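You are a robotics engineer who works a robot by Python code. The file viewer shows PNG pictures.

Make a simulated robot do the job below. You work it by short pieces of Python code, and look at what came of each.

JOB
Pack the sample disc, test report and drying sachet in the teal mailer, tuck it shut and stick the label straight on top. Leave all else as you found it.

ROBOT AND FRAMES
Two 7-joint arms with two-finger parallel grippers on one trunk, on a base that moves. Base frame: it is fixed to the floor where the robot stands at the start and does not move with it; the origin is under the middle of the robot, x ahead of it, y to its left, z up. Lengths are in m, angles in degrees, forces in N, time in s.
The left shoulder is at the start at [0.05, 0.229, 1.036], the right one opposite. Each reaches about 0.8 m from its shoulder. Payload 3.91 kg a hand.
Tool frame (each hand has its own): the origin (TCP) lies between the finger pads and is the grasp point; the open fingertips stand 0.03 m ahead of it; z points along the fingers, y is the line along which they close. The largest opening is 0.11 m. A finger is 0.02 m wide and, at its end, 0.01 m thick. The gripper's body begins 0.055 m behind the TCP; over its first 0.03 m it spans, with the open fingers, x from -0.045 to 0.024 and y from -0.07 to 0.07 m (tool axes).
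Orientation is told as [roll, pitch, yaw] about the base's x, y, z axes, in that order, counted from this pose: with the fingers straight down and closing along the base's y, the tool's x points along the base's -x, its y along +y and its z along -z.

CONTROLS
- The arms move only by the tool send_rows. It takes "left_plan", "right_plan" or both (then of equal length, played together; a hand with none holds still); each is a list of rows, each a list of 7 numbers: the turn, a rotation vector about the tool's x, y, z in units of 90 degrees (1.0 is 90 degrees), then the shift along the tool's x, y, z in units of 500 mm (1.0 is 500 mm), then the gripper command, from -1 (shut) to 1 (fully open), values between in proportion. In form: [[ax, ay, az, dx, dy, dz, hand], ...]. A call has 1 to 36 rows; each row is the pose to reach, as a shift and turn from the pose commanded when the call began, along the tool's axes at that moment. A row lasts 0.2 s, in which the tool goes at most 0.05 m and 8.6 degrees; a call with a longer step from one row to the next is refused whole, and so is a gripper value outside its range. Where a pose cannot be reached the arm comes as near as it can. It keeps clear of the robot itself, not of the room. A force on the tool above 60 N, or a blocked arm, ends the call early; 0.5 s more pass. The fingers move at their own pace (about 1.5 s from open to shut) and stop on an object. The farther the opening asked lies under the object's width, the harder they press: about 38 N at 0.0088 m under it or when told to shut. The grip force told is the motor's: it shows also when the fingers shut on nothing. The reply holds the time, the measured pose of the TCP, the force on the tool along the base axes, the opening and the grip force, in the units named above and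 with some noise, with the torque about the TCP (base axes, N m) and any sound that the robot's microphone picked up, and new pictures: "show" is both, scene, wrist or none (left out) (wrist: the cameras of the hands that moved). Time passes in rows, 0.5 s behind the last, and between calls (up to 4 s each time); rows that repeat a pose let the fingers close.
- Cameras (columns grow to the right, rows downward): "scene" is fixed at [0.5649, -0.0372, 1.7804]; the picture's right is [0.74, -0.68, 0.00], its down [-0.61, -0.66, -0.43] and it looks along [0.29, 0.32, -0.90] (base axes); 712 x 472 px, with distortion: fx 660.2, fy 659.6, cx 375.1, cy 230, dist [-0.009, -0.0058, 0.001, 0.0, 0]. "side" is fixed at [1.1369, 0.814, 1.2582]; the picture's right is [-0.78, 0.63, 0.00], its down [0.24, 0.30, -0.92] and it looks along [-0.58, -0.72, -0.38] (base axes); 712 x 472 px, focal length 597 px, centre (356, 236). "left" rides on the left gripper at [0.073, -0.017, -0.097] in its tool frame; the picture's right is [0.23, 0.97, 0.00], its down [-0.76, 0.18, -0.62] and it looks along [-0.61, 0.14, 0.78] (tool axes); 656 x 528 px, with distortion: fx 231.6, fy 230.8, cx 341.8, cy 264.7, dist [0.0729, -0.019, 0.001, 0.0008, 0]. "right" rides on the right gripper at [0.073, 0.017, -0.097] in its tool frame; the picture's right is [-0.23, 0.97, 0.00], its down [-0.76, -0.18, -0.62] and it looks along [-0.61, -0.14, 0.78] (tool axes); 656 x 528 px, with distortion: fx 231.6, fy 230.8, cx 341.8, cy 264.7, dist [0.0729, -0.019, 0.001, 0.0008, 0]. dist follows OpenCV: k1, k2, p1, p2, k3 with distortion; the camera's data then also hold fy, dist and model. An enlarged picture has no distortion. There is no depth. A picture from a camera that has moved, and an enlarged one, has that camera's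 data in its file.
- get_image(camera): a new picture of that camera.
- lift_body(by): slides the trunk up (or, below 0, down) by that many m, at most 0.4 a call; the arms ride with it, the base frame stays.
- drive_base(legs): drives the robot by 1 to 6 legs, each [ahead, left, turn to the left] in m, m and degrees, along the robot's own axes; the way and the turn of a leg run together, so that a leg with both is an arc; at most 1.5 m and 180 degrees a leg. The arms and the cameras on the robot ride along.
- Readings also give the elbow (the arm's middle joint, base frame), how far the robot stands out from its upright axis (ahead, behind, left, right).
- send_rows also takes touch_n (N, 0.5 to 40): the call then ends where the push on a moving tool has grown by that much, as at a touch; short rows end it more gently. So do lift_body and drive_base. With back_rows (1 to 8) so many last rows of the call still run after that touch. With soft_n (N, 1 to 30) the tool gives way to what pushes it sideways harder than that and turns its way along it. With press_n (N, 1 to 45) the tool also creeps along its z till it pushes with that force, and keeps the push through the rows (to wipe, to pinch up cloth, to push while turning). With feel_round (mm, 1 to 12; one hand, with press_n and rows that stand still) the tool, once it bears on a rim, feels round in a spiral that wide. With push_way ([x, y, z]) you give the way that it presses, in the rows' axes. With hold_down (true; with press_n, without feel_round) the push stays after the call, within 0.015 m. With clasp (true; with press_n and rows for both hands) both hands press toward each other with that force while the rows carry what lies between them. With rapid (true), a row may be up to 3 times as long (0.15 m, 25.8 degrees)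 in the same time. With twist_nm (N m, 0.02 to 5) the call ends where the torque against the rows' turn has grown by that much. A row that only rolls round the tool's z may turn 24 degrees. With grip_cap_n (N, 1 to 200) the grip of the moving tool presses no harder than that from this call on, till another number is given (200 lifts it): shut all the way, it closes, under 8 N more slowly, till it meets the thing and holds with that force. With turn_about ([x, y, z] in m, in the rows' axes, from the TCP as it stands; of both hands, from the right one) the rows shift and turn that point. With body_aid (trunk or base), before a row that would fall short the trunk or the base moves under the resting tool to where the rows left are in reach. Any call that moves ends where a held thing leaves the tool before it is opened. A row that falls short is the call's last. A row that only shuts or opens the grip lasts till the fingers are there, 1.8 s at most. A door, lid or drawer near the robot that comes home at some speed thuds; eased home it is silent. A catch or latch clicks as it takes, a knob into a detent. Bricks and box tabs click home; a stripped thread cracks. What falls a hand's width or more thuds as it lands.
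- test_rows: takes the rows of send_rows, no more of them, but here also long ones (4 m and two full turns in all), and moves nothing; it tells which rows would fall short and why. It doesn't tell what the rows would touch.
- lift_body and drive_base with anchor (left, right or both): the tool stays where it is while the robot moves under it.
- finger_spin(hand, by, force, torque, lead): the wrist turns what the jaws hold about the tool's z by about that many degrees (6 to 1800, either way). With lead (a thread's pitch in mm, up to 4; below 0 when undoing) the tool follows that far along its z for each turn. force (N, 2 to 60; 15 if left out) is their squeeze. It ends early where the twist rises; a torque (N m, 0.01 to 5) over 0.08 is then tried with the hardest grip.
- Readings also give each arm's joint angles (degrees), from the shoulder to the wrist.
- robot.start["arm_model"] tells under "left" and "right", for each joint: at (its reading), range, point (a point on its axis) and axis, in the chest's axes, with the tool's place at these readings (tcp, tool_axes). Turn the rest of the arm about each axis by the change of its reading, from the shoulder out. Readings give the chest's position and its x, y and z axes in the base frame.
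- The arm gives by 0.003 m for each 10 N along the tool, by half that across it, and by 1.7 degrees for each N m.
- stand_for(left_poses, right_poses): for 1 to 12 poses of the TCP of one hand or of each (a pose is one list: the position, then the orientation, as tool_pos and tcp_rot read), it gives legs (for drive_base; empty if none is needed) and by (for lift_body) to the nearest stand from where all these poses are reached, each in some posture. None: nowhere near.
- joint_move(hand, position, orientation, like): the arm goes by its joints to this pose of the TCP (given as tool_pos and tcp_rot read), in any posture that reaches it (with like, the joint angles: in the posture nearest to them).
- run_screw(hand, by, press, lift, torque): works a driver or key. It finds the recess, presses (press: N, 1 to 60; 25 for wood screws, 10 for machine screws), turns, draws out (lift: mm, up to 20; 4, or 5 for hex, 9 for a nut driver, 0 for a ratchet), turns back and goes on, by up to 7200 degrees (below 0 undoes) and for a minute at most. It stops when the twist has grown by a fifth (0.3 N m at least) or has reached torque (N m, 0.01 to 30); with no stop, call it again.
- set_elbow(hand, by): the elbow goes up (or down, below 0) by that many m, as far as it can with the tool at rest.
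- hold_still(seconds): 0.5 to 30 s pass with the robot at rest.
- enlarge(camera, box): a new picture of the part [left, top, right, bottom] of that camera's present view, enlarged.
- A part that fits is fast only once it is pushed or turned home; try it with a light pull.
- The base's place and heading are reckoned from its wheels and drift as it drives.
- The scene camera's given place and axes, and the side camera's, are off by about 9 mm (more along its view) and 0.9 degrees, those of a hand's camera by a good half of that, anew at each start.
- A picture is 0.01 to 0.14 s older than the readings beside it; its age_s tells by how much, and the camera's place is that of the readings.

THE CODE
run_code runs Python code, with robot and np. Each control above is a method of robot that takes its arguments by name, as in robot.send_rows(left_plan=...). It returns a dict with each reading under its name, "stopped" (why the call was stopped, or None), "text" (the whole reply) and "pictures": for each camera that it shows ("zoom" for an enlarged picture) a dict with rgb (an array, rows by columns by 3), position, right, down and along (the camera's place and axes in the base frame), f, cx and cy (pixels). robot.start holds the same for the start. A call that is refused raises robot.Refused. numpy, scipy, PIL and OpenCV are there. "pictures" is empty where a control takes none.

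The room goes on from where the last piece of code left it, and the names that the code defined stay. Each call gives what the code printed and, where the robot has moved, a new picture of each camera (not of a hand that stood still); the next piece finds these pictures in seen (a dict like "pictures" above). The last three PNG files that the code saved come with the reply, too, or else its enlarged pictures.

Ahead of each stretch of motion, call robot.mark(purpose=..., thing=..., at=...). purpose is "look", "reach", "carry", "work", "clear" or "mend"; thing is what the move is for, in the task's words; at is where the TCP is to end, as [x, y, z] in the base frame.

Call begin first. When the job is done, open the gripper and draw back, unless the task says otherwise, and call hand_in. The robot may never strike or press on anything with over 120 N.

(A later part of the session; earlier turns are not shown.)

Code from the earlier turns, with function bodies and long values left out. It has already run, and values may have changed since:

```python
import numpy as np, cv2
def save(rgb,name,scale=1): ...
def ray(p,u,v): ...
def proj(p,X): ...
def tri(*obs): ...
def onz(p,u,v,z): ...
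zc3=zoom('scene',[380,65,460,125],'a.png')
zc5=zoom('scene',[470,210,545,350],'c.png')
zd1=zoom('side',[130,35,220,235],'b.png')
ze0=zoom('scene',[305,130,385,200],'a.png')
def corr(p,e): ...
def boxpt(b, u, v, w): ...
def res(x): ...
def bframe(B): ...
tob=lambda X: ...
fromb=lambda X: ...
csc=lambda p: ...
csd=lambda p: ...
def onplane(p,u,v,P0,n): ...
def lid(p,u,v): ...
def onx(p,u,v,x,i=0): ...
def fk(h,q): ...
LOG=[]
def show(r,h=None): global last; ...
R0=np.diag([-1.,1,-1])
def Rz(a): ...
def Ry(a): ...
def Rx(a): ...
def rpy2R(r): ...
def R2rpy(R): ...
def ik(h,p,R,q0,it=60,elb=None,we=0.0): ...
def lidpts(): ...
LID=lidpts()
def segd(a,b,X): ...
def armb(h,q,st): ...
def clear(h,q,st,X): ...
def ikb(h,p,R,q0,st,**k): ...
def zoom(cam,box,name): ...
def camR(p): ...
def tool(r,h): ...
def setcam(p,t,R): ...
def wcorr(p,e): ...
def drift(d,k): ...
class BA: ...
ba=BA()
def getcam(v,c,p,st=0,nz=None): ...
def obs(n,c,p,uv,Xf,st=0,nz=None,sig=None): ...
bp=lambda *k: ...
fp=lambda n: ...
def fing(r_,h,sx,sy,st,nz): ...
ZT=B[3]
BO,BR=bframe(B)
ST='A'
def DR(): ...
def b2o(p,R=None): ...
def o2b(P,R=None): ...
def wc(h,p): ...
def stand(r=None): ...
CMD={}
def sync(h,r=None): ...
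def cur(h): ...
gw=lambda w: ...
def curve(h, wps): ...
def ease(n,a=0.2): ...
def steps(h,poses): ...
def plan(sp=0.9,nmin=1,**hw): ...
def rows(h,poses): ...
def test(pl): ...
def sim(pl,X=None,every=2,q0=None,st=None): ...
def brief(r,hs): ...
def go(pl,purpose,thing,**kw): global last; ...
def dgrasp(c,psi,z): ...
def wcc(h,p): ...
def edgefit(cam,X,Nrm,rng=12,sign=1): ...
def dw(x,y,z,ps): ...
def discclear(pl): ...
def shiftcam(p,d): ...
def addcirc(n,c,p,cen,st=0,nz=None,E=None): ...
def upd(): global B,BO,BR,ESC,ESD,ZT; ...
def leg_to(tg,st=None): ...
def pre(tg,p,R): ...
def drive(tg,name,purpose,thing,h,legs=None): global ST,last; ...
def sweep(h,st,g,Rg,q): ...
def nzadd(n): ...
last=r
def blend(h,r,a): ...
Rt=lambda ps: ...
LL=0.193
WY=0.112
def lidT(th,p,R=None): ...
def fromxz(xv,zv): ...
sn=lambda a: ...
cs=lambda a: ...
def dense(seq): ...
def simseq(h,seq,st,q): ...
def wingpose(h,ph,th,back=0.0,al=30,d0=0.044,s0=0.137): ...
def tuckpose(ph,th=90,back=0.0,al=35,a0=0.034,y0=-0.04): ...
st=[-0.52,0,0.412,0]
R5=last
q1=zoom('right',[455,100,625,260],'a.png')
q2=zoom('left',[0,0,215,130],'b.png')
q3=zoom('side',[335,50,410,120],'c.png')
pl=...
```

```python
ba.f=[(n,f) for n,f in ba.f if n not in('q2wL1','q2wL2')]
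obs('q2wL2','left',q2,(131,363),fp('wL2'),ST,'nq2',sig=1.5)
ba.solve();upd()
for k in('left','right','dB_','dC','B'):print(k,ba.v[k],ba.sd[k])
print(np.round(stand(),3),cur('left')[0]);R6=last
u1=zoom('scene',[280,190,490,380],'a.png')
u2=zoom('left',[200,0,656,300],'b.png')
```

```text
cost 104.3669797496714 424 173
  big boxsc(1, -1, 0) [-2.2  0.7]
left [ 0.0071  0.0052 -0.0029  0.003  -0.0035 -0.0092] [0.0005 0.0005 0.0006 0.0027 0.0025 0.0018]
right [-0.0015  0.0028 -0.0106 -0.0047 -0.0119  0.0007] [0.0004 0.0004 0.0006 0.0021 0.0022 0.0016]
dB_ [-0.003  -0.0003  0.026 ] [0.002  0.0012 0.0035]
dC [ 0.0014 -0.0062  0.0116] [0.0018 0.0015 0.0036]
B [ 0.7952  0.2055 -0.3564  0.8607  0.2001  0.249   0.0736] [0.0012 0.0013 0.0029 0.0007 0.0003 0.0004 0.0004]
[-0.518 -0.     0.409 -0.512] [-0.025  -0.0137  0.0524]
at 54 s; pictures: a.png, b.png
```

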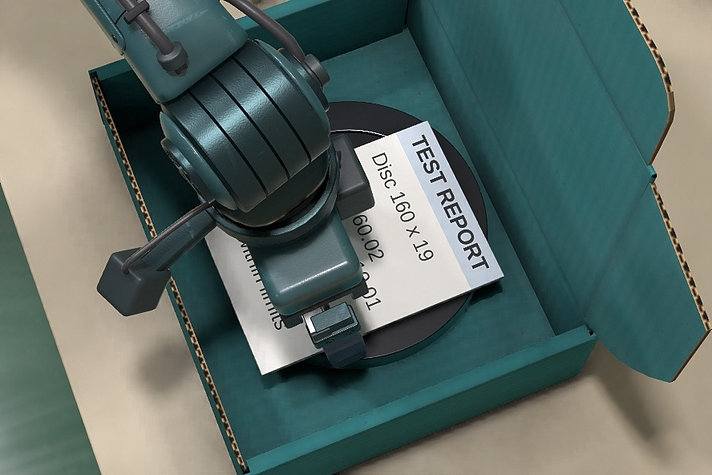

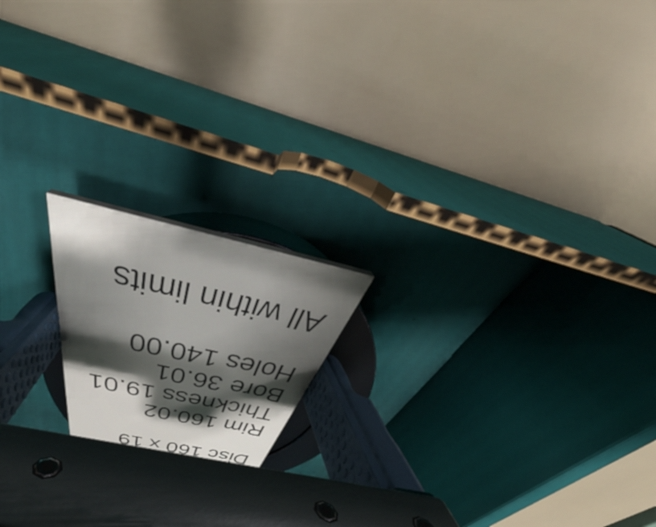

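```python
sa=np.array([tob(onz(csc(ze0),u,v,ZT+0.008)) for u,v in [(174,175),(347,83),(515,320),(338,422)]]);SAC=sa.mean(0);a_=sa[0]+sa[1]-sa[2]-sa[3];SAY=np.degrees(np.arctan2(a_[1],a_[0]))-90;print(SAC,SAY)
p,R=cur('left')
r=go({'left':[(p,R,1.)]},'clear','test report')
Rs=Rz(SAY)@R0
pl=plan(sp=0.85,left=[(p+[0,0.002,0.06],R,None),([0.0,0.09,0.145],Rz(5)@Ry(-4)@R0,None),([SAC[0],SAC[1]-0.005,0.125],Rs,gw(.095)),([SAC[0],SAC[1],0.085],Rs,None)]);sim(pl)
r=go(pl,'reach','drying sachet');blend('left',r,.3)
u3=zoom('left',[220,80,460,280],'a.png')
```

```text
[0.028  0.2071 0.008 ] 9.445542402806126
t 54.9 stopped: None
  >> left joints allow a turn about the tool's z of: [240.0, -100.0]
  >> stops so far: 1
left p [-0.025  -0.013   0.0528] rpy [-0.1 -7.9  0.7] F [ 0.7 -1.   1.1] T [ 0.   -0.03 -0.01] w 0.1099 gf 0.0
    q [80.1, 6.6, -108.1, 74.4, 77.2, -66.7, 74.4] elb [-0.162  0.239  0.352]
stand [-0.518  0.     0.409 -0.517]
left 0 [-0.025 -0.014  0.071] [  82.    8. -107.   77.   78.  -68.   75.] 0.0 elb [-0.16  0.25  0.36] [0.089, 0.263]
left 2 [-0.025 -0.009  0.117] [  87.   10. -105.   81.   81.  -72.   75.] 0.0 elb [-0.16  0.26  0.39] [0.088, 0.281]
left 4 [-0.01   0.049  0.14 ] [  89.   19. -103.   84.   85.  -75.   71.] 0.0 elb [-0.17  0.31  0.4 ] [0.07, 0.322]
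left 6 [0.007 0.118 0.144] [  89.   27. -103.   83.   88.  -75.   63.] 0.0 elb [-0.18  0.35  0.4 ] [0.05, 0.372]
left 8 [0.025 0.187 0.133] [  88.   34. -103.   79.   91.  -75.   54.] 0.0 elb [-0.2   0.38  0.4 ] [0.03, 0.425]
left 10 [0.028 0.206 0.102] [  85.   34. -104.   75.   90.  -73.   51.] 0.0 elb [-0.2   0.38  0.38] [0.031, 0.436]
left 11 [0.028 0.207 0.085] [  83.   33. -105.   74.   90.  -71.   51.] 0.0 elb [-0.2   0.38  0.37] [0.031, 0.434]
t 57.8 stopped: None
  >> left joints allow a turn about the tool's z of: [220.0, -120.0]
  >> stops so far: 1
left p [0.0281 0.2066 0.0857] rpy [-0.2 -0.1  9.4] F [-0.1  0.4 -0.2] T [0.03 0.02 0.01] w 0.0953 gf 0.0
    q [83.2, 33.1, -104.7, 73.2, 89.8, -70.6, 50.7] elb [-0.197  0.38   0.378]
stand [-0.519 -0.001  0.411 -0.512]
at 58 s; pictures: scene, left, side, a.png
```

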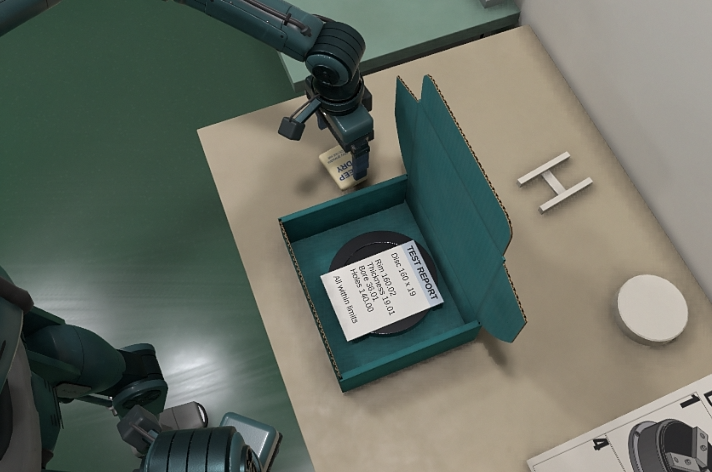

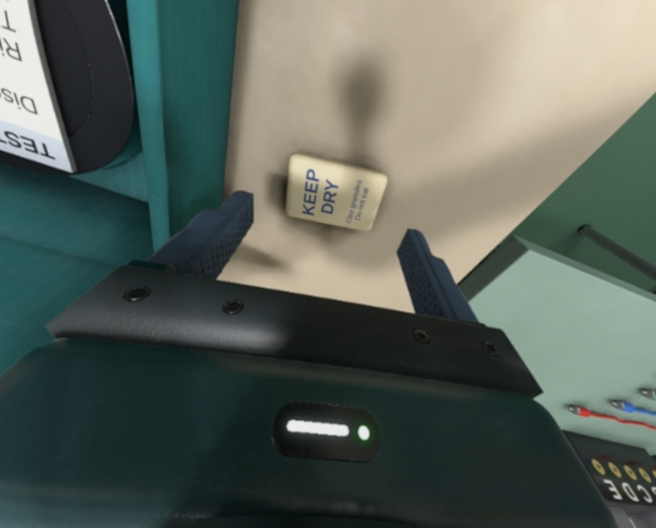

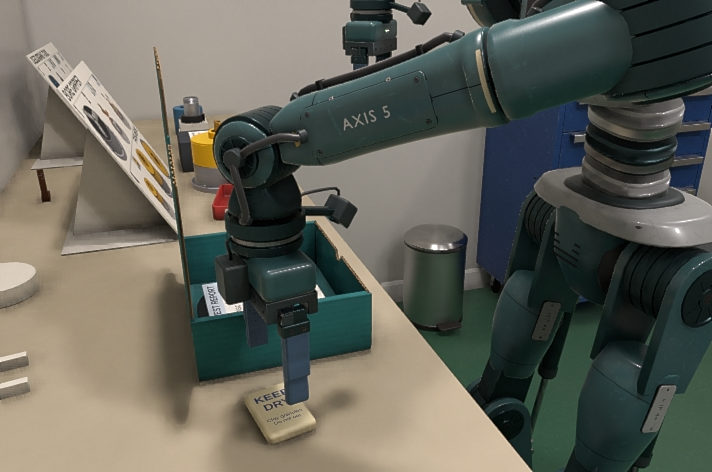

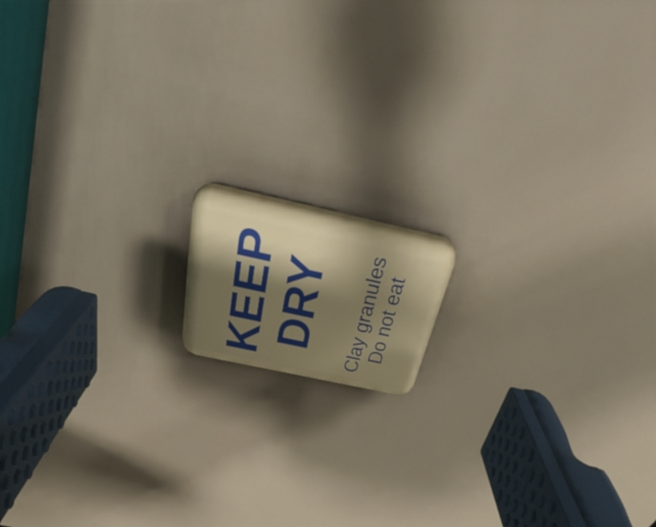

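```python
sa2=np.array([tob(onz(wc('left',u3),u,v,ZT+0.008)) for u,v in [(194,178),(461,238),(408,397),(181,351)]]);print(sa2.mean(0))
if np.linalg.norm(sa2.mean(0)-SAC)<0.005:
    c=(sa2.mean(0)+SAC)/2
    r=go(plan(sp=0.4,left=[([c[0],c[1],0.0325],Rs,None)]),'reach','drying sachet')
    r=go({'left':[(*cur('left'),gw(0.06))]},'reach','drying sachet',grip_cap_n=10)
```

```text
[0.028  0.2062 0.008 ]
t 58.8 stopped: None
  >> left joints allow a turn about the tool's z of: [220.0, -120.0]
  >> stops so far: 1
left p [0.028  0.2072 0.0331] rpy [-0.2 -0.1  9.4] F [ 0.2 -0.2 -0.3] T [-0.    0.01  0.02] w 0.0953 gf 0.1
    q [77.1, 30.4, -104.8, 67.4, 87.5, -66.0, 48.8] elb [-0.198  0.367  0.343]
stand [-0.519 -0.001  0.411 -0.517]
t 61.1 stopped: None
  >> left joints allow a turn about the tool's z of: [220.0, -120.0]
  >> stops so far: 1
left p [0.0282 0.2074 0.0328] rpy [-0.2 -0.1  9.4] F [ 0.1 -0.7  0.5] T [-0.01 -0.01  0.  ] w 0.0708 gf 7.9
    q [77.1, 30.4, -104.8, 67.4, 87.4, -66.0, 48.8] elb [-0.198  0.367  0.343]
stand [-0.519 -0.001  0.411 -0.517]
at 61 s; pictures: scene, left, side
```

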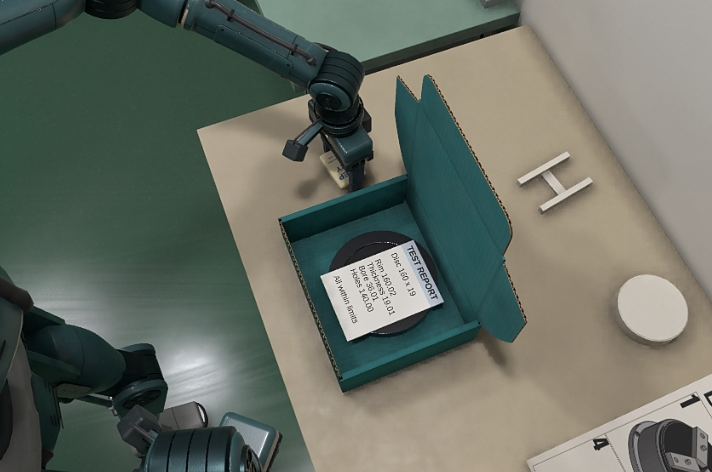

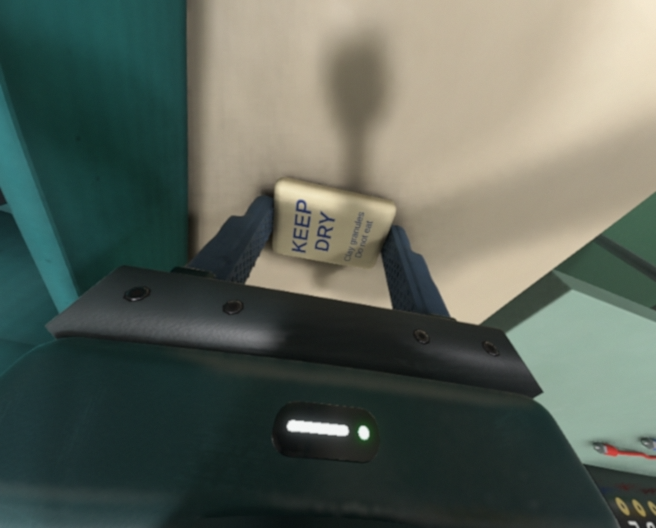

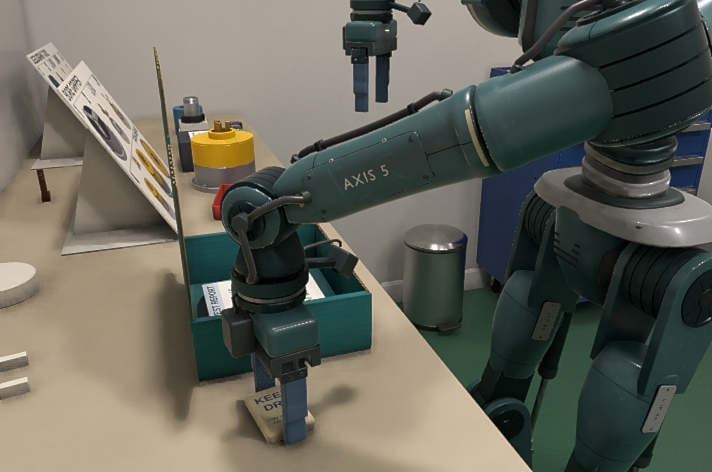

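```python
p,R=cur('left');Re=Rz(0)@R0
pl=plan(sp=0.8,left=[([0.022,0.205,0.10],R,None),([0.01,0.14,0.135],Rz(6)@R0,None),([0.006,0.04,0.13],Rz(2)@R0,None),([0.008,-0.008,0.09],Re,None),([0.008,-0.01,0.063],Re,None)])
print(np.array([a[0] for a in pl['left']]).T)
r=go(pl,'carry','drying sachet')
r=go(plan(sp=0.06,left=[([0.008,-0.01,0.0565],Re,None)]),'carry','drying sachet',touch_n=2)
```

```text
[[ 0.0269  0.0244  0.0203  0.0137  0.0095  0.0075  0.0063  0.0062  0.0077  0.008   0.008 ]
 [ 0.2065  0.2059  0.2015  0.1701  0.1333  0.0977  0.0616  0.0293 -0.0017 -0.0092 -0.01  ]
 [ 0.0534  0.0822  0.1079  0.1283  0.135   0.1341  0.132   0.127   0.1033  0.08    0.063 ]]
t 63.8 stopped: None
  >> left joints allow a turn about the tool's z of: [230.0, -110.0]
  >> stops so far: 1
left p [ 0.0079 -0.0096  0.0646] rpy [0.2 0.  0.1] F [-0.4 -1.6  0.1] T [-0.    0.01  0.02] w 0.0703 gf 6.3
    q [79.2, 2.3, -103.9, 57.4, 88.4, -72.4, 57.3] elb [-0.162  0.216  0.35 ]
stand [-0.519 -0.001  0.409 -0.517]
t 65.2 stopped: stopped in row 3 (left hand): the force on the tool changed by as much as was asked; the commanded pose now lies on the row's line, as far along as the tool got
  >> left joints allow a turn about the tool's z of: [230.0, -110.0]
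  >> stops so far: 1
  >> stopped in row 3 (left hand): the force on the tool changed by as much as was asked; the commanded pose now lies on the row's line, as far along as the tool got
left p [ 0.0085 -0.0088  0.0579] rpy [0.1 0.  0.1] F [-0.7 -0.3  1.2] T [-0.04 -0.    0.01] w 0.0704 gf 6.8
    q [78.4, 2.1, -104.0, 56.8, 88.0, -71.8, 57.0] elb [-0.162  0.216  0.343]
stand [-0.519 -0.001  0.409 -0.517]
at 65 s; pictures: scene, left, side
```

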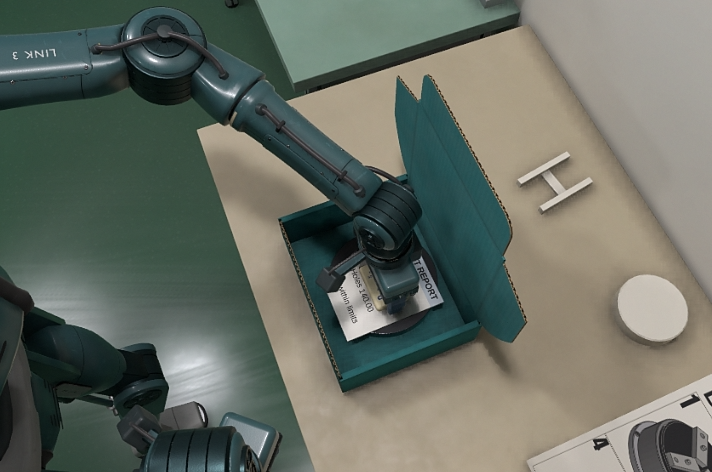

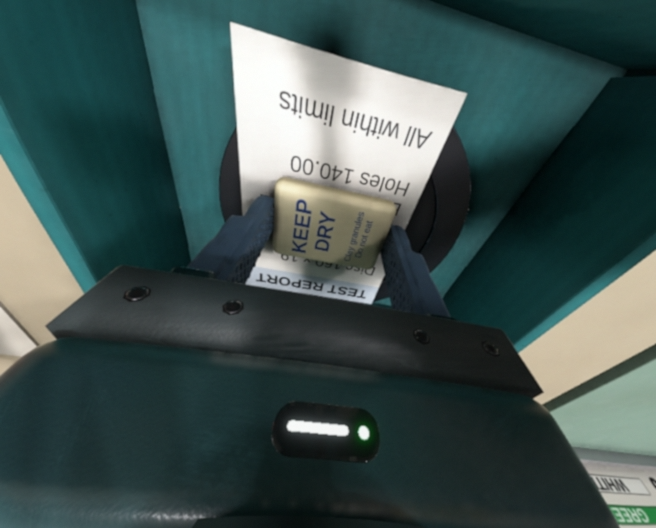

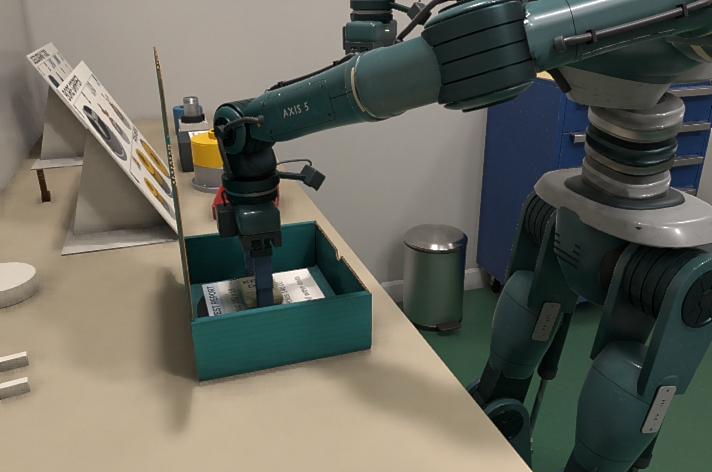

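```python
p,R=cur('left')
r=go({'left':[(p,R,gw(0.088))]},'clear','drying sachet');blend('left',r,.5)
pl=plan(sp=0.9,left=[(p+[-0.008,0.003,0.07],R,None),([-0.05,0.10,0.2],Rz(-25)@R0,gw(.06)),([-0.06,0.24,0.3],Rx(-15)@Rz(-55)@R0,gw(.028))]);sim(pl,every=3)
r=go(pl,'clear','drying sachet');blend('left',r,.3)
st=stand();qa=np.array(last['right_joint angles'])
P,R=tuckpose(0,90,0.075,al=28)
qb,e=ikb('right',P,R,[97,18,-80,43,115,-90,-62],st);print(P,qb,e)
for t in np.linspace(0,1,11):
    q=qa+(qb-qa)*t;p_,R_,_=armb('right',q,st);print(round(t,1),p_.round(3),R_[:,2].round(2),round(clear('right',q,st,LID),3),round(segd(p_,p_+R_[:,2]*.03,LID),3))
```

```text
t 65.8 stopped: None
  >> left joints allow a turn about the tool's z of: [230.0, -110.0]
  >> stops so far: 1
left p [ 0.0084 -0.0089  0.0579] rpy [0.1 0.  0.1] F [ 0.9 -0.4  0.4] T [-0.01  0.03 -0.01] w 0.0883 gf 0.2
    q [78.4, 2.1, -104.0, 56.8, 88.0, -71.8, 57.0] elb [-0.162  0.216  0.343]
stand [-0.519 -0.001  0.409 -0.517]
left 0 [ 0.007 -0.009  0.08 ] [  81.    4. -103.   60.   89.  -74.   58.] 0.0 elb [-0.16  0.23  0.36] [0.045, 0.247]
left 3 [-0.019  0.022  0.16 ] [  90.   14. -100.   79.   92.  -80.   55.] 0.0 elb [-0.16  0.28  0.4 ] [0.071, 0.316]
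left 6 [-0.053  0.121  0.215] [ 96.  35. -98. 100.  94. -82.  35.] 0.0 elb [-0.2   0.39  0.43] [0.103, 0.448]
left 9 [-0.059  0.207  0.276] [ 99.  53. -92. 104. 103. -85.   3.] 0.0 elb [-0.27  0.46  0.44] [0.149, 0.559]
left 11 [-0.06  0.24  0.3 ] [100.  58. -89. 101. 108. -87. -11.] 0.0 elb [-0.29  0.48  0.44] [0.176, 0.598]
t 68.6 stopped: None
  >> left joints allow a turn about the tool's z of: [160.0, -180.0]
  >> stops so far: 1
left p [-0.0605  0.239   0.2998] rpy [ -8.9 -12.4 -54. ] F [0.7 0.2 0.7] T [ 0.02 -0.   -0.01] w 0.0523 gf 0.0
    q [97.7, 58.6, -86.8, 101.4, 106.8, -87.9, -10.4] elb [-0.286  0.481  0.434]
stand [-0.519  0.     0.41  -0.517]
[ 0.0987 -0.0893  0.3947] [102.2337  12.3319 -81.1834  36.5178 113.414  -93.6537 -61.1806] 9.117842063236562e-05
0.0 [-0.229 -0.23   0.249] [-0. -0. -1.] 0.271 0.333
0.1 [-0.208 -0.145  0.282] [-0.15  0.42 -0.89] 0.225 0.309
0.2 [-0.161 -0.072  0.352] [-0.14  0.78 -0.61] 0.181 0.261
0.3 [-0.085 -0.032  0.437] [ 0.04  0.97 -0.25] 0.151 0.205
0.4 [ 0.012 -0.033  0.51 ] [0.35 0.94 0.05] 0.143 0.191
0.5 [ 0.109 -0.068  0.547] [0.67 0.72 0.16] 0.146 0.211
0.6 [ 0.182 -0.116  0.538] [0.9  0.44 0.04] 0.142 0.219
0.7 [ 0.217 -0.15   0.492] [ 0.93  0.23 -0.27] 0.123 0.202
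0.8 [ 0.208 -0.154  0.435] [ 0.76  0.18 -0.62] 0.097 0.157
0.9 [ 0.163 -0.128  0.397] [ 0.42  0.29 -0.86] 0.087 0.086
1.0 [ 0.099 -0.089  0.395] [-0.    0.47 -0.88] 0.085 0.032
at 69 s; pictures: scene, left, side
```

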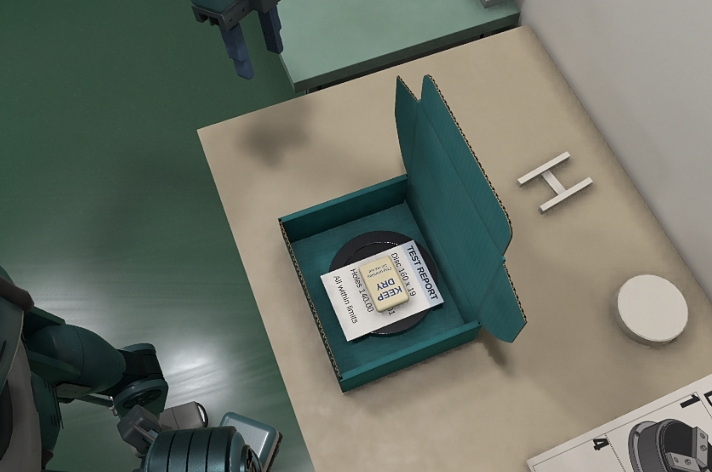

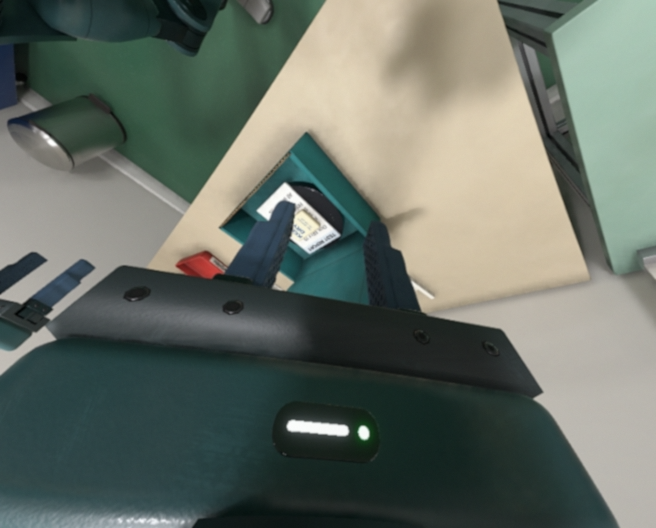

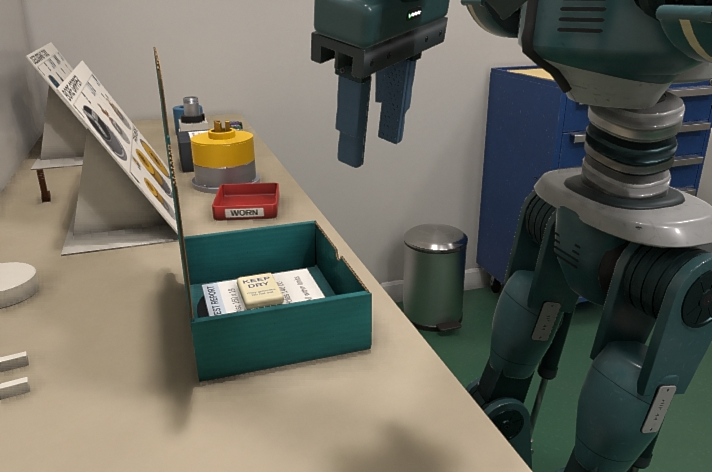

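```python
V7=dict(seen);R7=last
v1=zoom('side',[320,100,420,180],'a.png')
v2=zoom('scene',[205,0,305,95],'b.png')
v3=zoom('left',[200,115,410,285],'c.png')
pa=armb('right',qa,st)[0]
for P,R in [tuckpose(0,90,0.075,al=28),tuckpose(0,90,0.11,al=28),tuckpose(0,90,0.14,al=28),tuckpose(0,90,0.11,al=35),(np.array([0.05,-0.1,0.43]),tuckpose(20,al=35)[1])]:
  for seed in([97,18,-80,43,115,-90,-62],[110,18,-110,43,135,-80,-62]):
    qb,e=ikb('right',P,R,seed,st)
    T=[armb('right',qa+(qb-qa)*t,st) for t in np.linspace(0,1,41)]
    print(P,qb.round(0),round(e,4),'dev',max(segd(pa,P,a[0][None]) for a in T).round(3),'clear',min(segd(a[0],a[0]+a[1][:,2]*.03,LID) for a in T).round(3))
```

```text
[ 0.0987 -0.0893  0.3947] [102.  12. -81.  37. 113. -94. -61.] 0.0001 dev 0.17 clear 0.032
[ 0.0987 -0.0893  0.3947] [ 110.   12. -107.   37.  138.  -87.  -66.] 0.0001 dev 0.143 clear 0.027
[ 0.0987 -0.1057  0.4256] [105.  11. -81.  30. 114. -98. -64.] 0.0 dev 0.174 clear 0.062
[ 0.0987 -0.1057  0.4256] [ 112.   10. -107.   30.  138.  -93.  -68.] 0.0 dev 0.145 clear 0.054
[ 0.0987 -0.1198  0.4521] [ 109.    8.  -81.   20.  114. -103.  -69.] 0.0 dev 0.186 clear 0.088
[ 0.0987 -0.1198  0.4521] [ 113.    7. -107.   20.  139.  -99.  -71.] 0.0 dev 0.164 clear 0.081
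[ 0.0987 -0.1203  0.4167] [102.  17. -78.  36. 117. -95. -64.] 0.0 dev 0.165 clear 0.056
[ 0.0987 -0.1203  0.4167] [ 110.   17. -104.   36.  141.  -89.  -69.] 0.0 dev 0.147 clear 0.049
[ 0.05 -0.1   0.43] [101.  35. -77.  79. 108. -73. -51.] 0.0 dev 0.171 clear 0.078
[ 0.05 -0.1   0.43] [ 120.   35. -107.   79.  130.  -59.  -59.] 0.0 dev 0.165 clear 0.072
at 70 s; pictures: a.png, b.png, c.png
```

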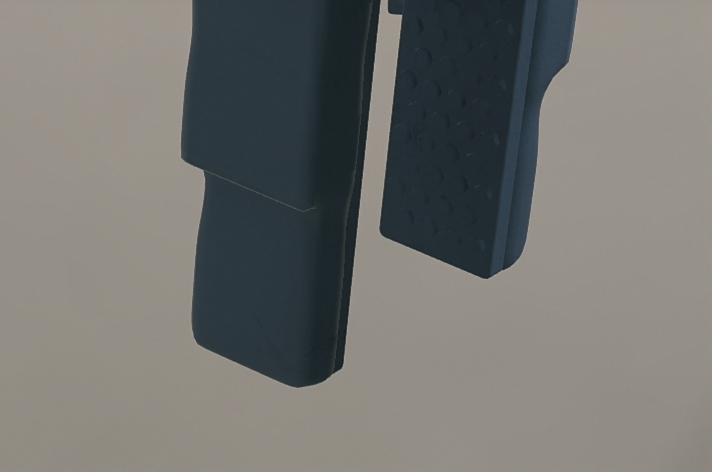

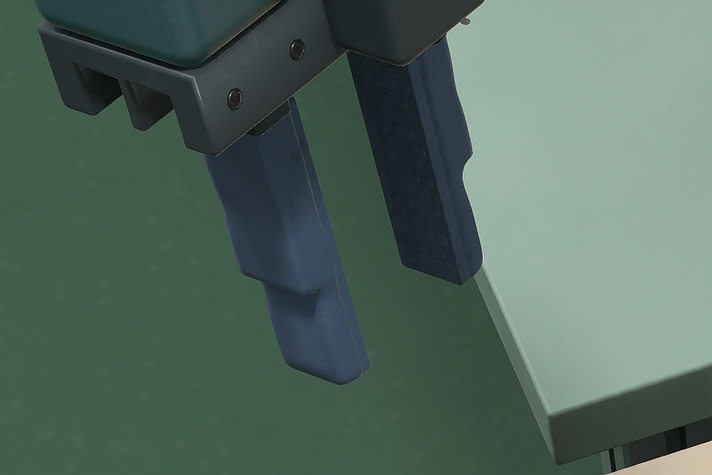

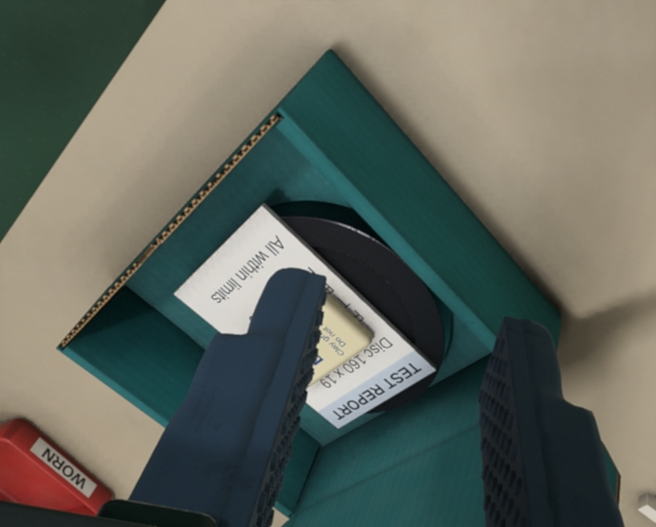

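```python
R7=dict(R7);R7['left_width']=0.0283
for c,p,uv,sx,sy in[('sd',v1,(379,234),-1,-1),('sd',v1,(488,280),1,-1),('sd',v1,(343,368),1,1),('sc',v2,(401,264),1,1),('sc',v2,(461,286),-1,1),('sc',v2,(370,368),-1,-1)]:obs('v'+c+str((sx,sy)),c,p,uv,fing(R7,'left',sx,sy,ST,'tlC'))
nzadd('nv3')
for uv,k in[((277,106),(-1,1,1)),((331,48),(-1,1,0)),((55,349),(-1,-1,1))]:obs('v3'+str(k),'left',v3,uv,bp(*k),ST,'nv3')
ba.solve();upd()
for k in('left','right','dC','B'):print(k,ba.v[k],ba.sd[k])
def jmove(h,P,R,like,purpose,thing):
    global last
    Po,Ro=b2o(P,R);robot.mark(purpose=purpose,thing=thing,at=[float(a) for a in Po])
    r=robot.joint_move(hand=h,position=[float(a) for a in Po],orientation=[float(a) for a in R2rpy(Ro)],like=[float(a) for a in like]);last=r;LOG.append(r)
    CMD[h]=(Po,Ro)
    if r['stopped'] or np.linalg.norm(tool(r,h)[0]-Po)>0.004:sync(h,r)
    brief(r,[h]);return r
P,R=tuckpose(0,90,0.11,al=28);qb,e=ikb('right',P,R,[97,18,-80,43,115,-90,-62],stand())
if np.abs(ba.v['dC']-[0.0014,-0.0062,0.0116]).max()<0.006:
    r=jmove('right',P,R,qb,'reach','mailer tuck flap')
```

```text
cost 326.7021461574148 451 182
  big boxsc(1, -1, 0) [-2.1  0.9]
  big boxsc(1, 1, 1) [ 2.3 -0.6]
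  big fingsdleft-11A [1.8 2.1]
  big fingscright1-1A [1.6 3. ]
  big vsd(-1, -1) [-3.6  2. ]
  big vsd(1, -1) [-3.7  1.7]
  big vsd(1, 1) [ 6.1 -3.9]
  big vsc(1, 1) [-2.2  2.9]
  big vsc(-1, 1) [-2.6  2.3]
  big vsc(-1, -1) [ 3.8 -4.9]
left [ 0.0069  0.0056 -0.005   0.0032 -0.0018 -0.0092] [0.0004 0.0005 0.0006 0.0024 0.0022 0.0017]
right [-0.0015  0.0028 -0.0125 -0.0065 -0.0119 -0.0004] [0.0004 0.0004 0.0005 0.0021 0.0021 0.0016]
dC [ 0.0029 -0.004   0.0122] [0.0015 0.0013 0.003 ]
B [ 0.7962  0.2069 -0.3543  0.8608  0.2004  0.2493  0.0739] [0.0012 0.0013 0.0029 0.0007 0.0003 0.0004 0.0004]
t 75.2 stopped: None
  >> stops so far: 1
right p [ 0.0994 -0.1049  0.4253] rpy [ -0.1 -27.8  90. ] F [0.8 0.3 0.7] T [-0.01  0.01 -0.04] w 0.0816 gf 0.0
    q [105.7, 11.0, -81.7, 30.3, 114.5, -98.0, -64.1] elb [-0.173 -0.271  0.498]
stand [-0.519  0.002  0.41  -0.597]
at 75 s; pictures: scene, right, left, side
```

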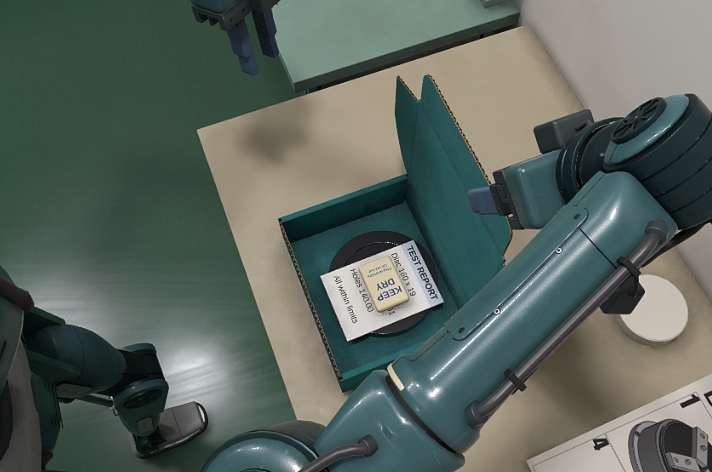

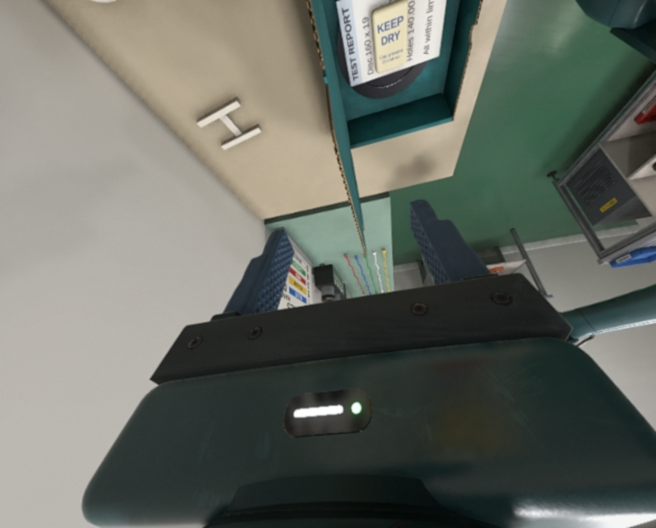

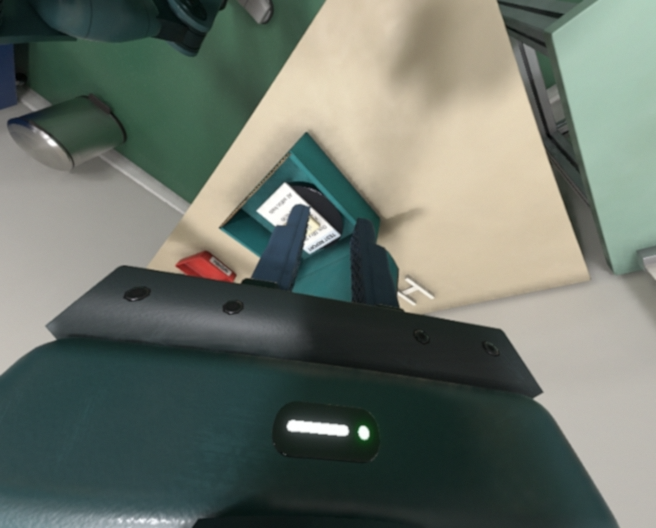

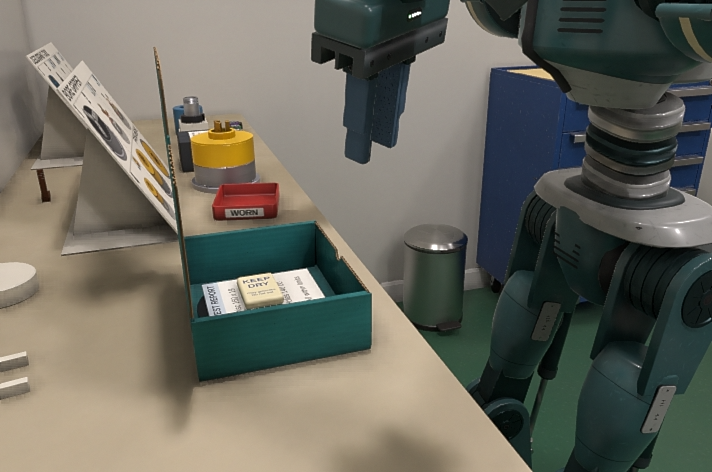

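```python
R8=last;V8=dict(seen)
print(last['left_width']);R7['left_width']=last['left_width']
ba.solve();upd()
for k in('left','right','dC','B'):print(k,ba.v[k],ba.sd[k])
w1=zoom('right',[270,0,490,270],'a.png')
w2=zoom('side',[150,120,190,200],'b.png')
w3=zoom('side',[170,290,215,335],'c.png')
```

```text
0.0284
cost 319.86055231527513 451 182
  big boxsc(1, -1, 0) [-2.1  0.9]
  big boxsc(1, 1, 1) [ 2.3 -0.6]
  big fingsdleft-11A [1.7 2.1]
  big fingscright1-1A [1.6 2.9]
  big vsd(-1, -1) [-3.6  2. ]
  big vsd(1, -1) [-3.7  1.7]
  big vsd(1, 1) [ 6.  -3.8]
  big vsc(1, 1) [-2.2  2.9]
  big vsc(-1, 1) [-2.5  2.3]
  big vsc(-1, -1) [ 3.7 -4.9]
left [ 0.0069  0.0056 -0.005   0.0033 -0.0019 -0.0092] [0.0004 0.0005 0.0006 0.0024 0.0022 0.0017]
right [-0.0015  0.0028 -0.0125 -0.0065 -0.0119 -0.0004] [0.0004 0.0004 0.0005 0.0021 0.0021 0.0016]
dC [ 0.0029 -0.004   0.0122] [0.0015 0.0013 0.003 ]
B [ 0.7961  0.2069 -0.3543  0.8608  0.2004  0.2493  0.0739] [0.0012 0.0013 0.0029 0.0007 0.0003 0.0004 0.0004]
at 75 s; pictures: a.png, b.png, c.png
```

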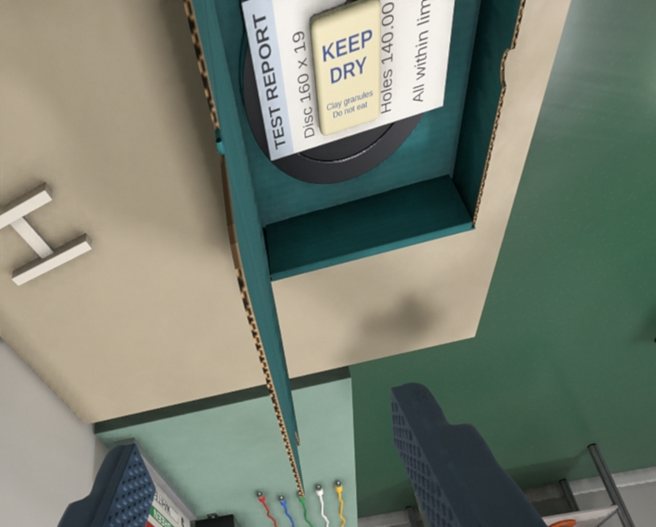

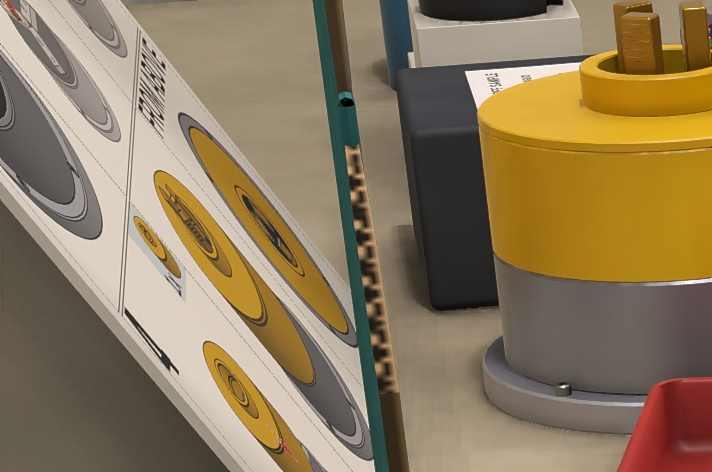

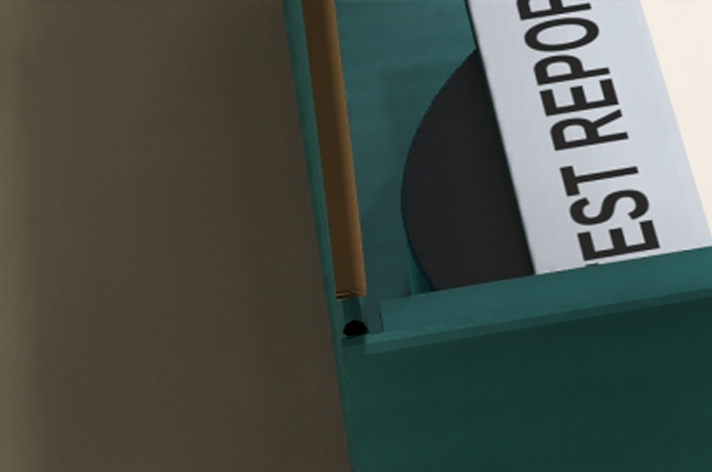

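```python
R7['left_width']=0.0325
nzadd('nw1')
for uv,k in[((474,235),(-1,1,1))]:obs('w1'+str(k),'right',w1,uv,bp(*k),ST,'nw1',sig=1.5)
ba.add('kR',fromb([.099,-.112,.268]));obs('kR','right',w1,(219,143),fp('kR'),ST,'nw1');obs('kRs','sc',zc5,(347,171),fp('kR'))
ba.add('kL',fromb([.099,.112,.268]));obs('kL','sd',w2,(347,102),fp('kL'));obs('kLs','sc',zc3,(351,275),fp('kL'))
ba.solve();upd()
for k in('left','right','dC','B','fing'):print(k,ba.v[k],ba.sd[k])
for k in('wL1','wL2','wR1','wR2','wL0','tR0','kL','kR'):print(k,tob(ba.v[k]))
def ony(cam,u,v,y):return tob(onplane(cam,u,v,fromb([0,y,0]),BR[:,1]))
print('knuckle',ony(csd(w2),347,102,0.112),'wing root',ony(csd(w2),351,146,0.114),'tip',ony(csd(w2),389,392,0.176),ony(csd(w2),380,392,0.176),ony(csd(w2),399,392,0.176))
print('hinge',ony(csd(w3),355,331,0.12),'corner',ony(csd(w3),342,346,0.1245))
print('flap top',[tob(onz(wc('right',w1),u,v,ZT+0.336)) for u,v in[(241,280),(270,385),(300,485)]],ony(csd(zd1),308,29,-0.088))
```

```text
cost 140.60196167893426 467 194
  big boxsc(1, -1, 0) [-2.2  0.7]
  big fingsdleft-11A [0.2 2. ]
  big vsc(-1, -1) [ 1.  -2.1]
left [ 0.0072  0.0055 -0.0035  0.0044 -0.004  -0.0096] [0.0004 0.0005 0.0006 0.0024 0.0022 0.0017]
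right [-0.0016  0.003  -0.0112 -0.0043 -0.0116  0.    ] [0.0004 0.0004 0.0005 0.002  0.002  0.0016]
dC [ 0.0021 -0.0051  0.0124] [0.0015 0.0013 0.003 ]
B [ 0.7953  0.2061 -0.356   0.8612  0.2     0.249   0.0736] [0.0012 0.0013 0.0029 0.0007 0.0003 0.0004 0.0004]
fing [0.0097 0.0559 0.0301] [0.0001 0.0001 0.0004]
wL1 [0.0976 0.1752 0.2384]
wL2 [0.0978 0.1756 0.1578]
wR1 [ 0.0978 -0.1761  0.2377]
wR2 [ 0.0979 -0.1762  0.1586]
wL0 [0.0988 0.1137 0.2589]
tR0 [ 0.0982 -0.1077  0.27  ]
kL [0.0989 0.1115 0.2678]
kR [ 0.0993 -0.113   0.2668]
knuckle [0.099  0.112  0.2679] wing root [0.0992 0.114  0.2612] tip [0.0991 0.176  0.2387] [0.1004 0.176  0.2388] [0.0977 0.176  0.2385]
hinge [0.0989 0.12   0.0731] corner [0.1004 0.1245 0.0742]
flap top [array([ 0.0984, -0.1041,  0.336 ]), array([ 0.0987, -0.044 ,  0.336 ]), array([0.0978, 0.0644, 0.336 ])] [ 0.099  -0.088   0.3334]
at 75 s; pictures: none, as the robot has not moved
```

```python
HG=np.array([0.0988,0,0.073]);LL=0.1945;TT=0.066;WY=0.1125
tp=lambda ph,th=90,back=0.:tuckpose(ph,th,back,al=28,a0=0.032)
pl=plan(sp=0.4,right=[(*tp(0,90,0.02),gw(.016)),(*tp(0),gw(.014))]);test(pl)
r=go(pl,'reach','mailer tuck flap');blend('right',r,.2)
x1=zoom('right',[290,150,410,290],'a.png')
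x2=zoom('side',[125,0,195,110],'b.png')
```

```text
7 rows: every row is in reach
t 76.9 stopped: None
  >> right joints allow a turn about the tool's z of: [240.0, -110.0]
  >> stops so far: 1
right p [ 0.0985 -0.0535  0.3258] rpy [ -0.2 -28.2  90.1] F [-0.3 -0.6 -0.3] T [ 0.01  0.01 -0.02] w 0.0152 gf 0.1
    q [96.0, 12.6, -83.6, 43.9, 112.4, -84.5, -58.2] elb [-0.167 -0.284  0.446]
stand [-0.519  0.001  0.41  -0.493]
at 77 s; pictures: scene, right, side, a.png, b.png
```

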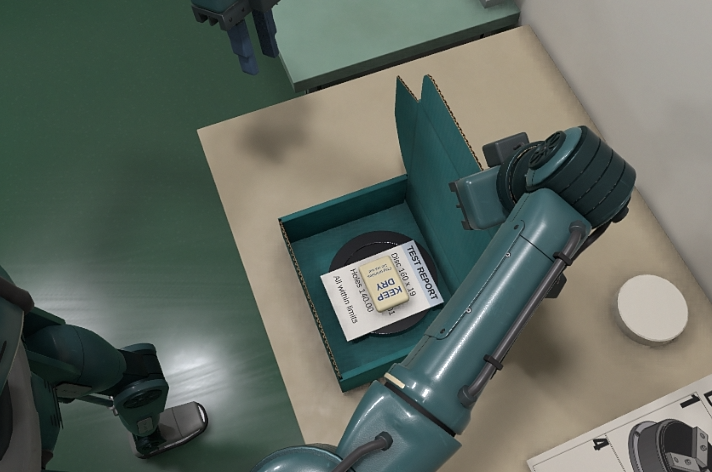

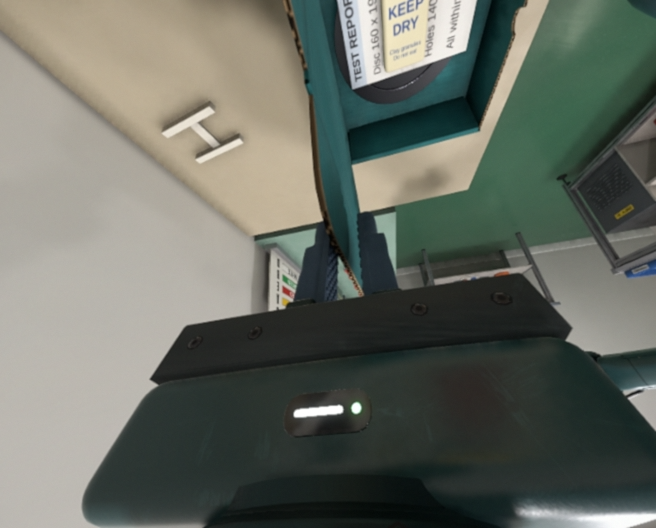

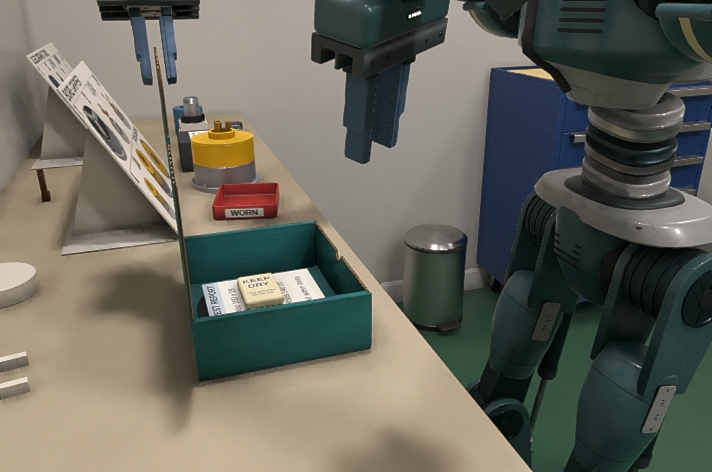

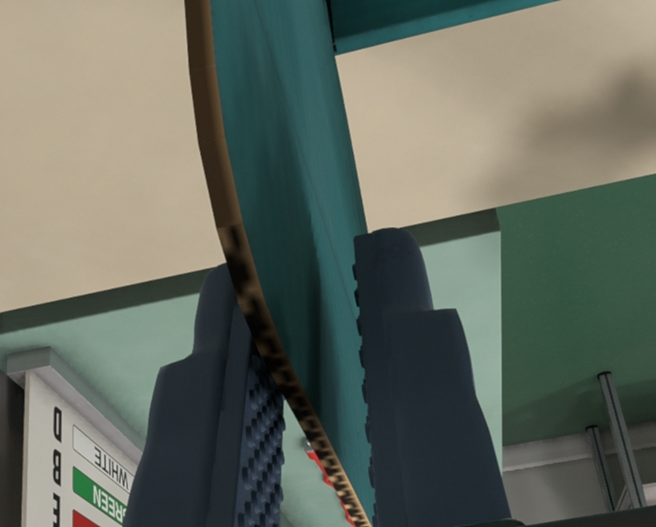

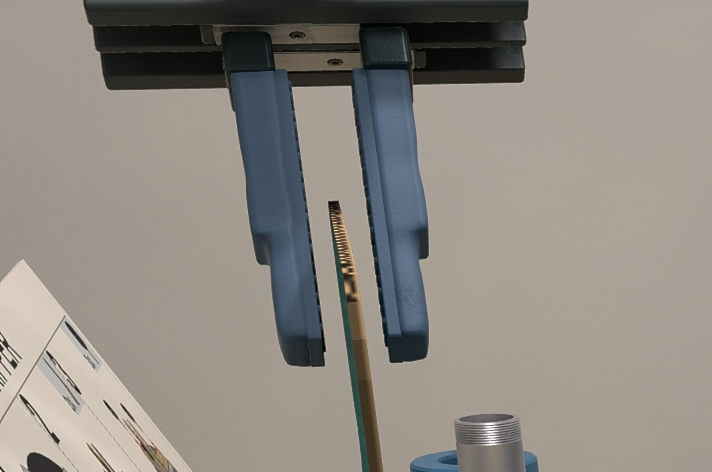

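```python
def arc(f,a,b,step,g):
    n=max(2,int(abs(b-a)/step*1.15)+1);return [(*f(a+(b-a)*u),g) for u in ease(n)]
r=go({'right':[(*tp(0),-1)]},'reach','mailer tuck flap',grip_cap_n=14)
pl={'right':arc(tp,0,50,6,-1)};test(pl)
r=go(pl,'work','mailer tuck flap')
x2=zoom('side',[130,20,300,240],'b.png')
```

```text
t 78.0 stopped: None
  >> right joints allow a turn about the tool's z of: [240.0, -110.0]
  >> stops so far: 1
right p [ 0.0995 -0.0529  0.3273] rpy [ -0.1 -27.8  89.9] F [0.2 0.3 0.4] T [0.08 0.01 0.02] w 0.0023 gf 38.0
    q [96.2, 12.1, -83.8, 43.2, 112.3, -84.9, -58.3] elb [-0.163 -0.276  0.448]
stand [-0.519  0.001  0.41  -0.487]
10 rows: every row is in reach
t 80.4 stopped: None
  >> right joints allow a turn about the tool's z of: [260.0, -220.0]
  >> stops so far: 1
right p [ 0.0537 -0.0522  0.3064] rpy [-53.  -17.4 111.9] F [-1.8  1.8  0.7] T [-0.15  0.32 -0.22] w 0.0027 gf 16.7
    q [94.0, 38.3, -94.1, 104.5, 54.8, -43.5, -20.2] elb [-0.22  -0.408  0.427]
stand [-0.519  0.001  0.41  -0.493]
at 80 s; pictures: scene, right, side, b.png
```

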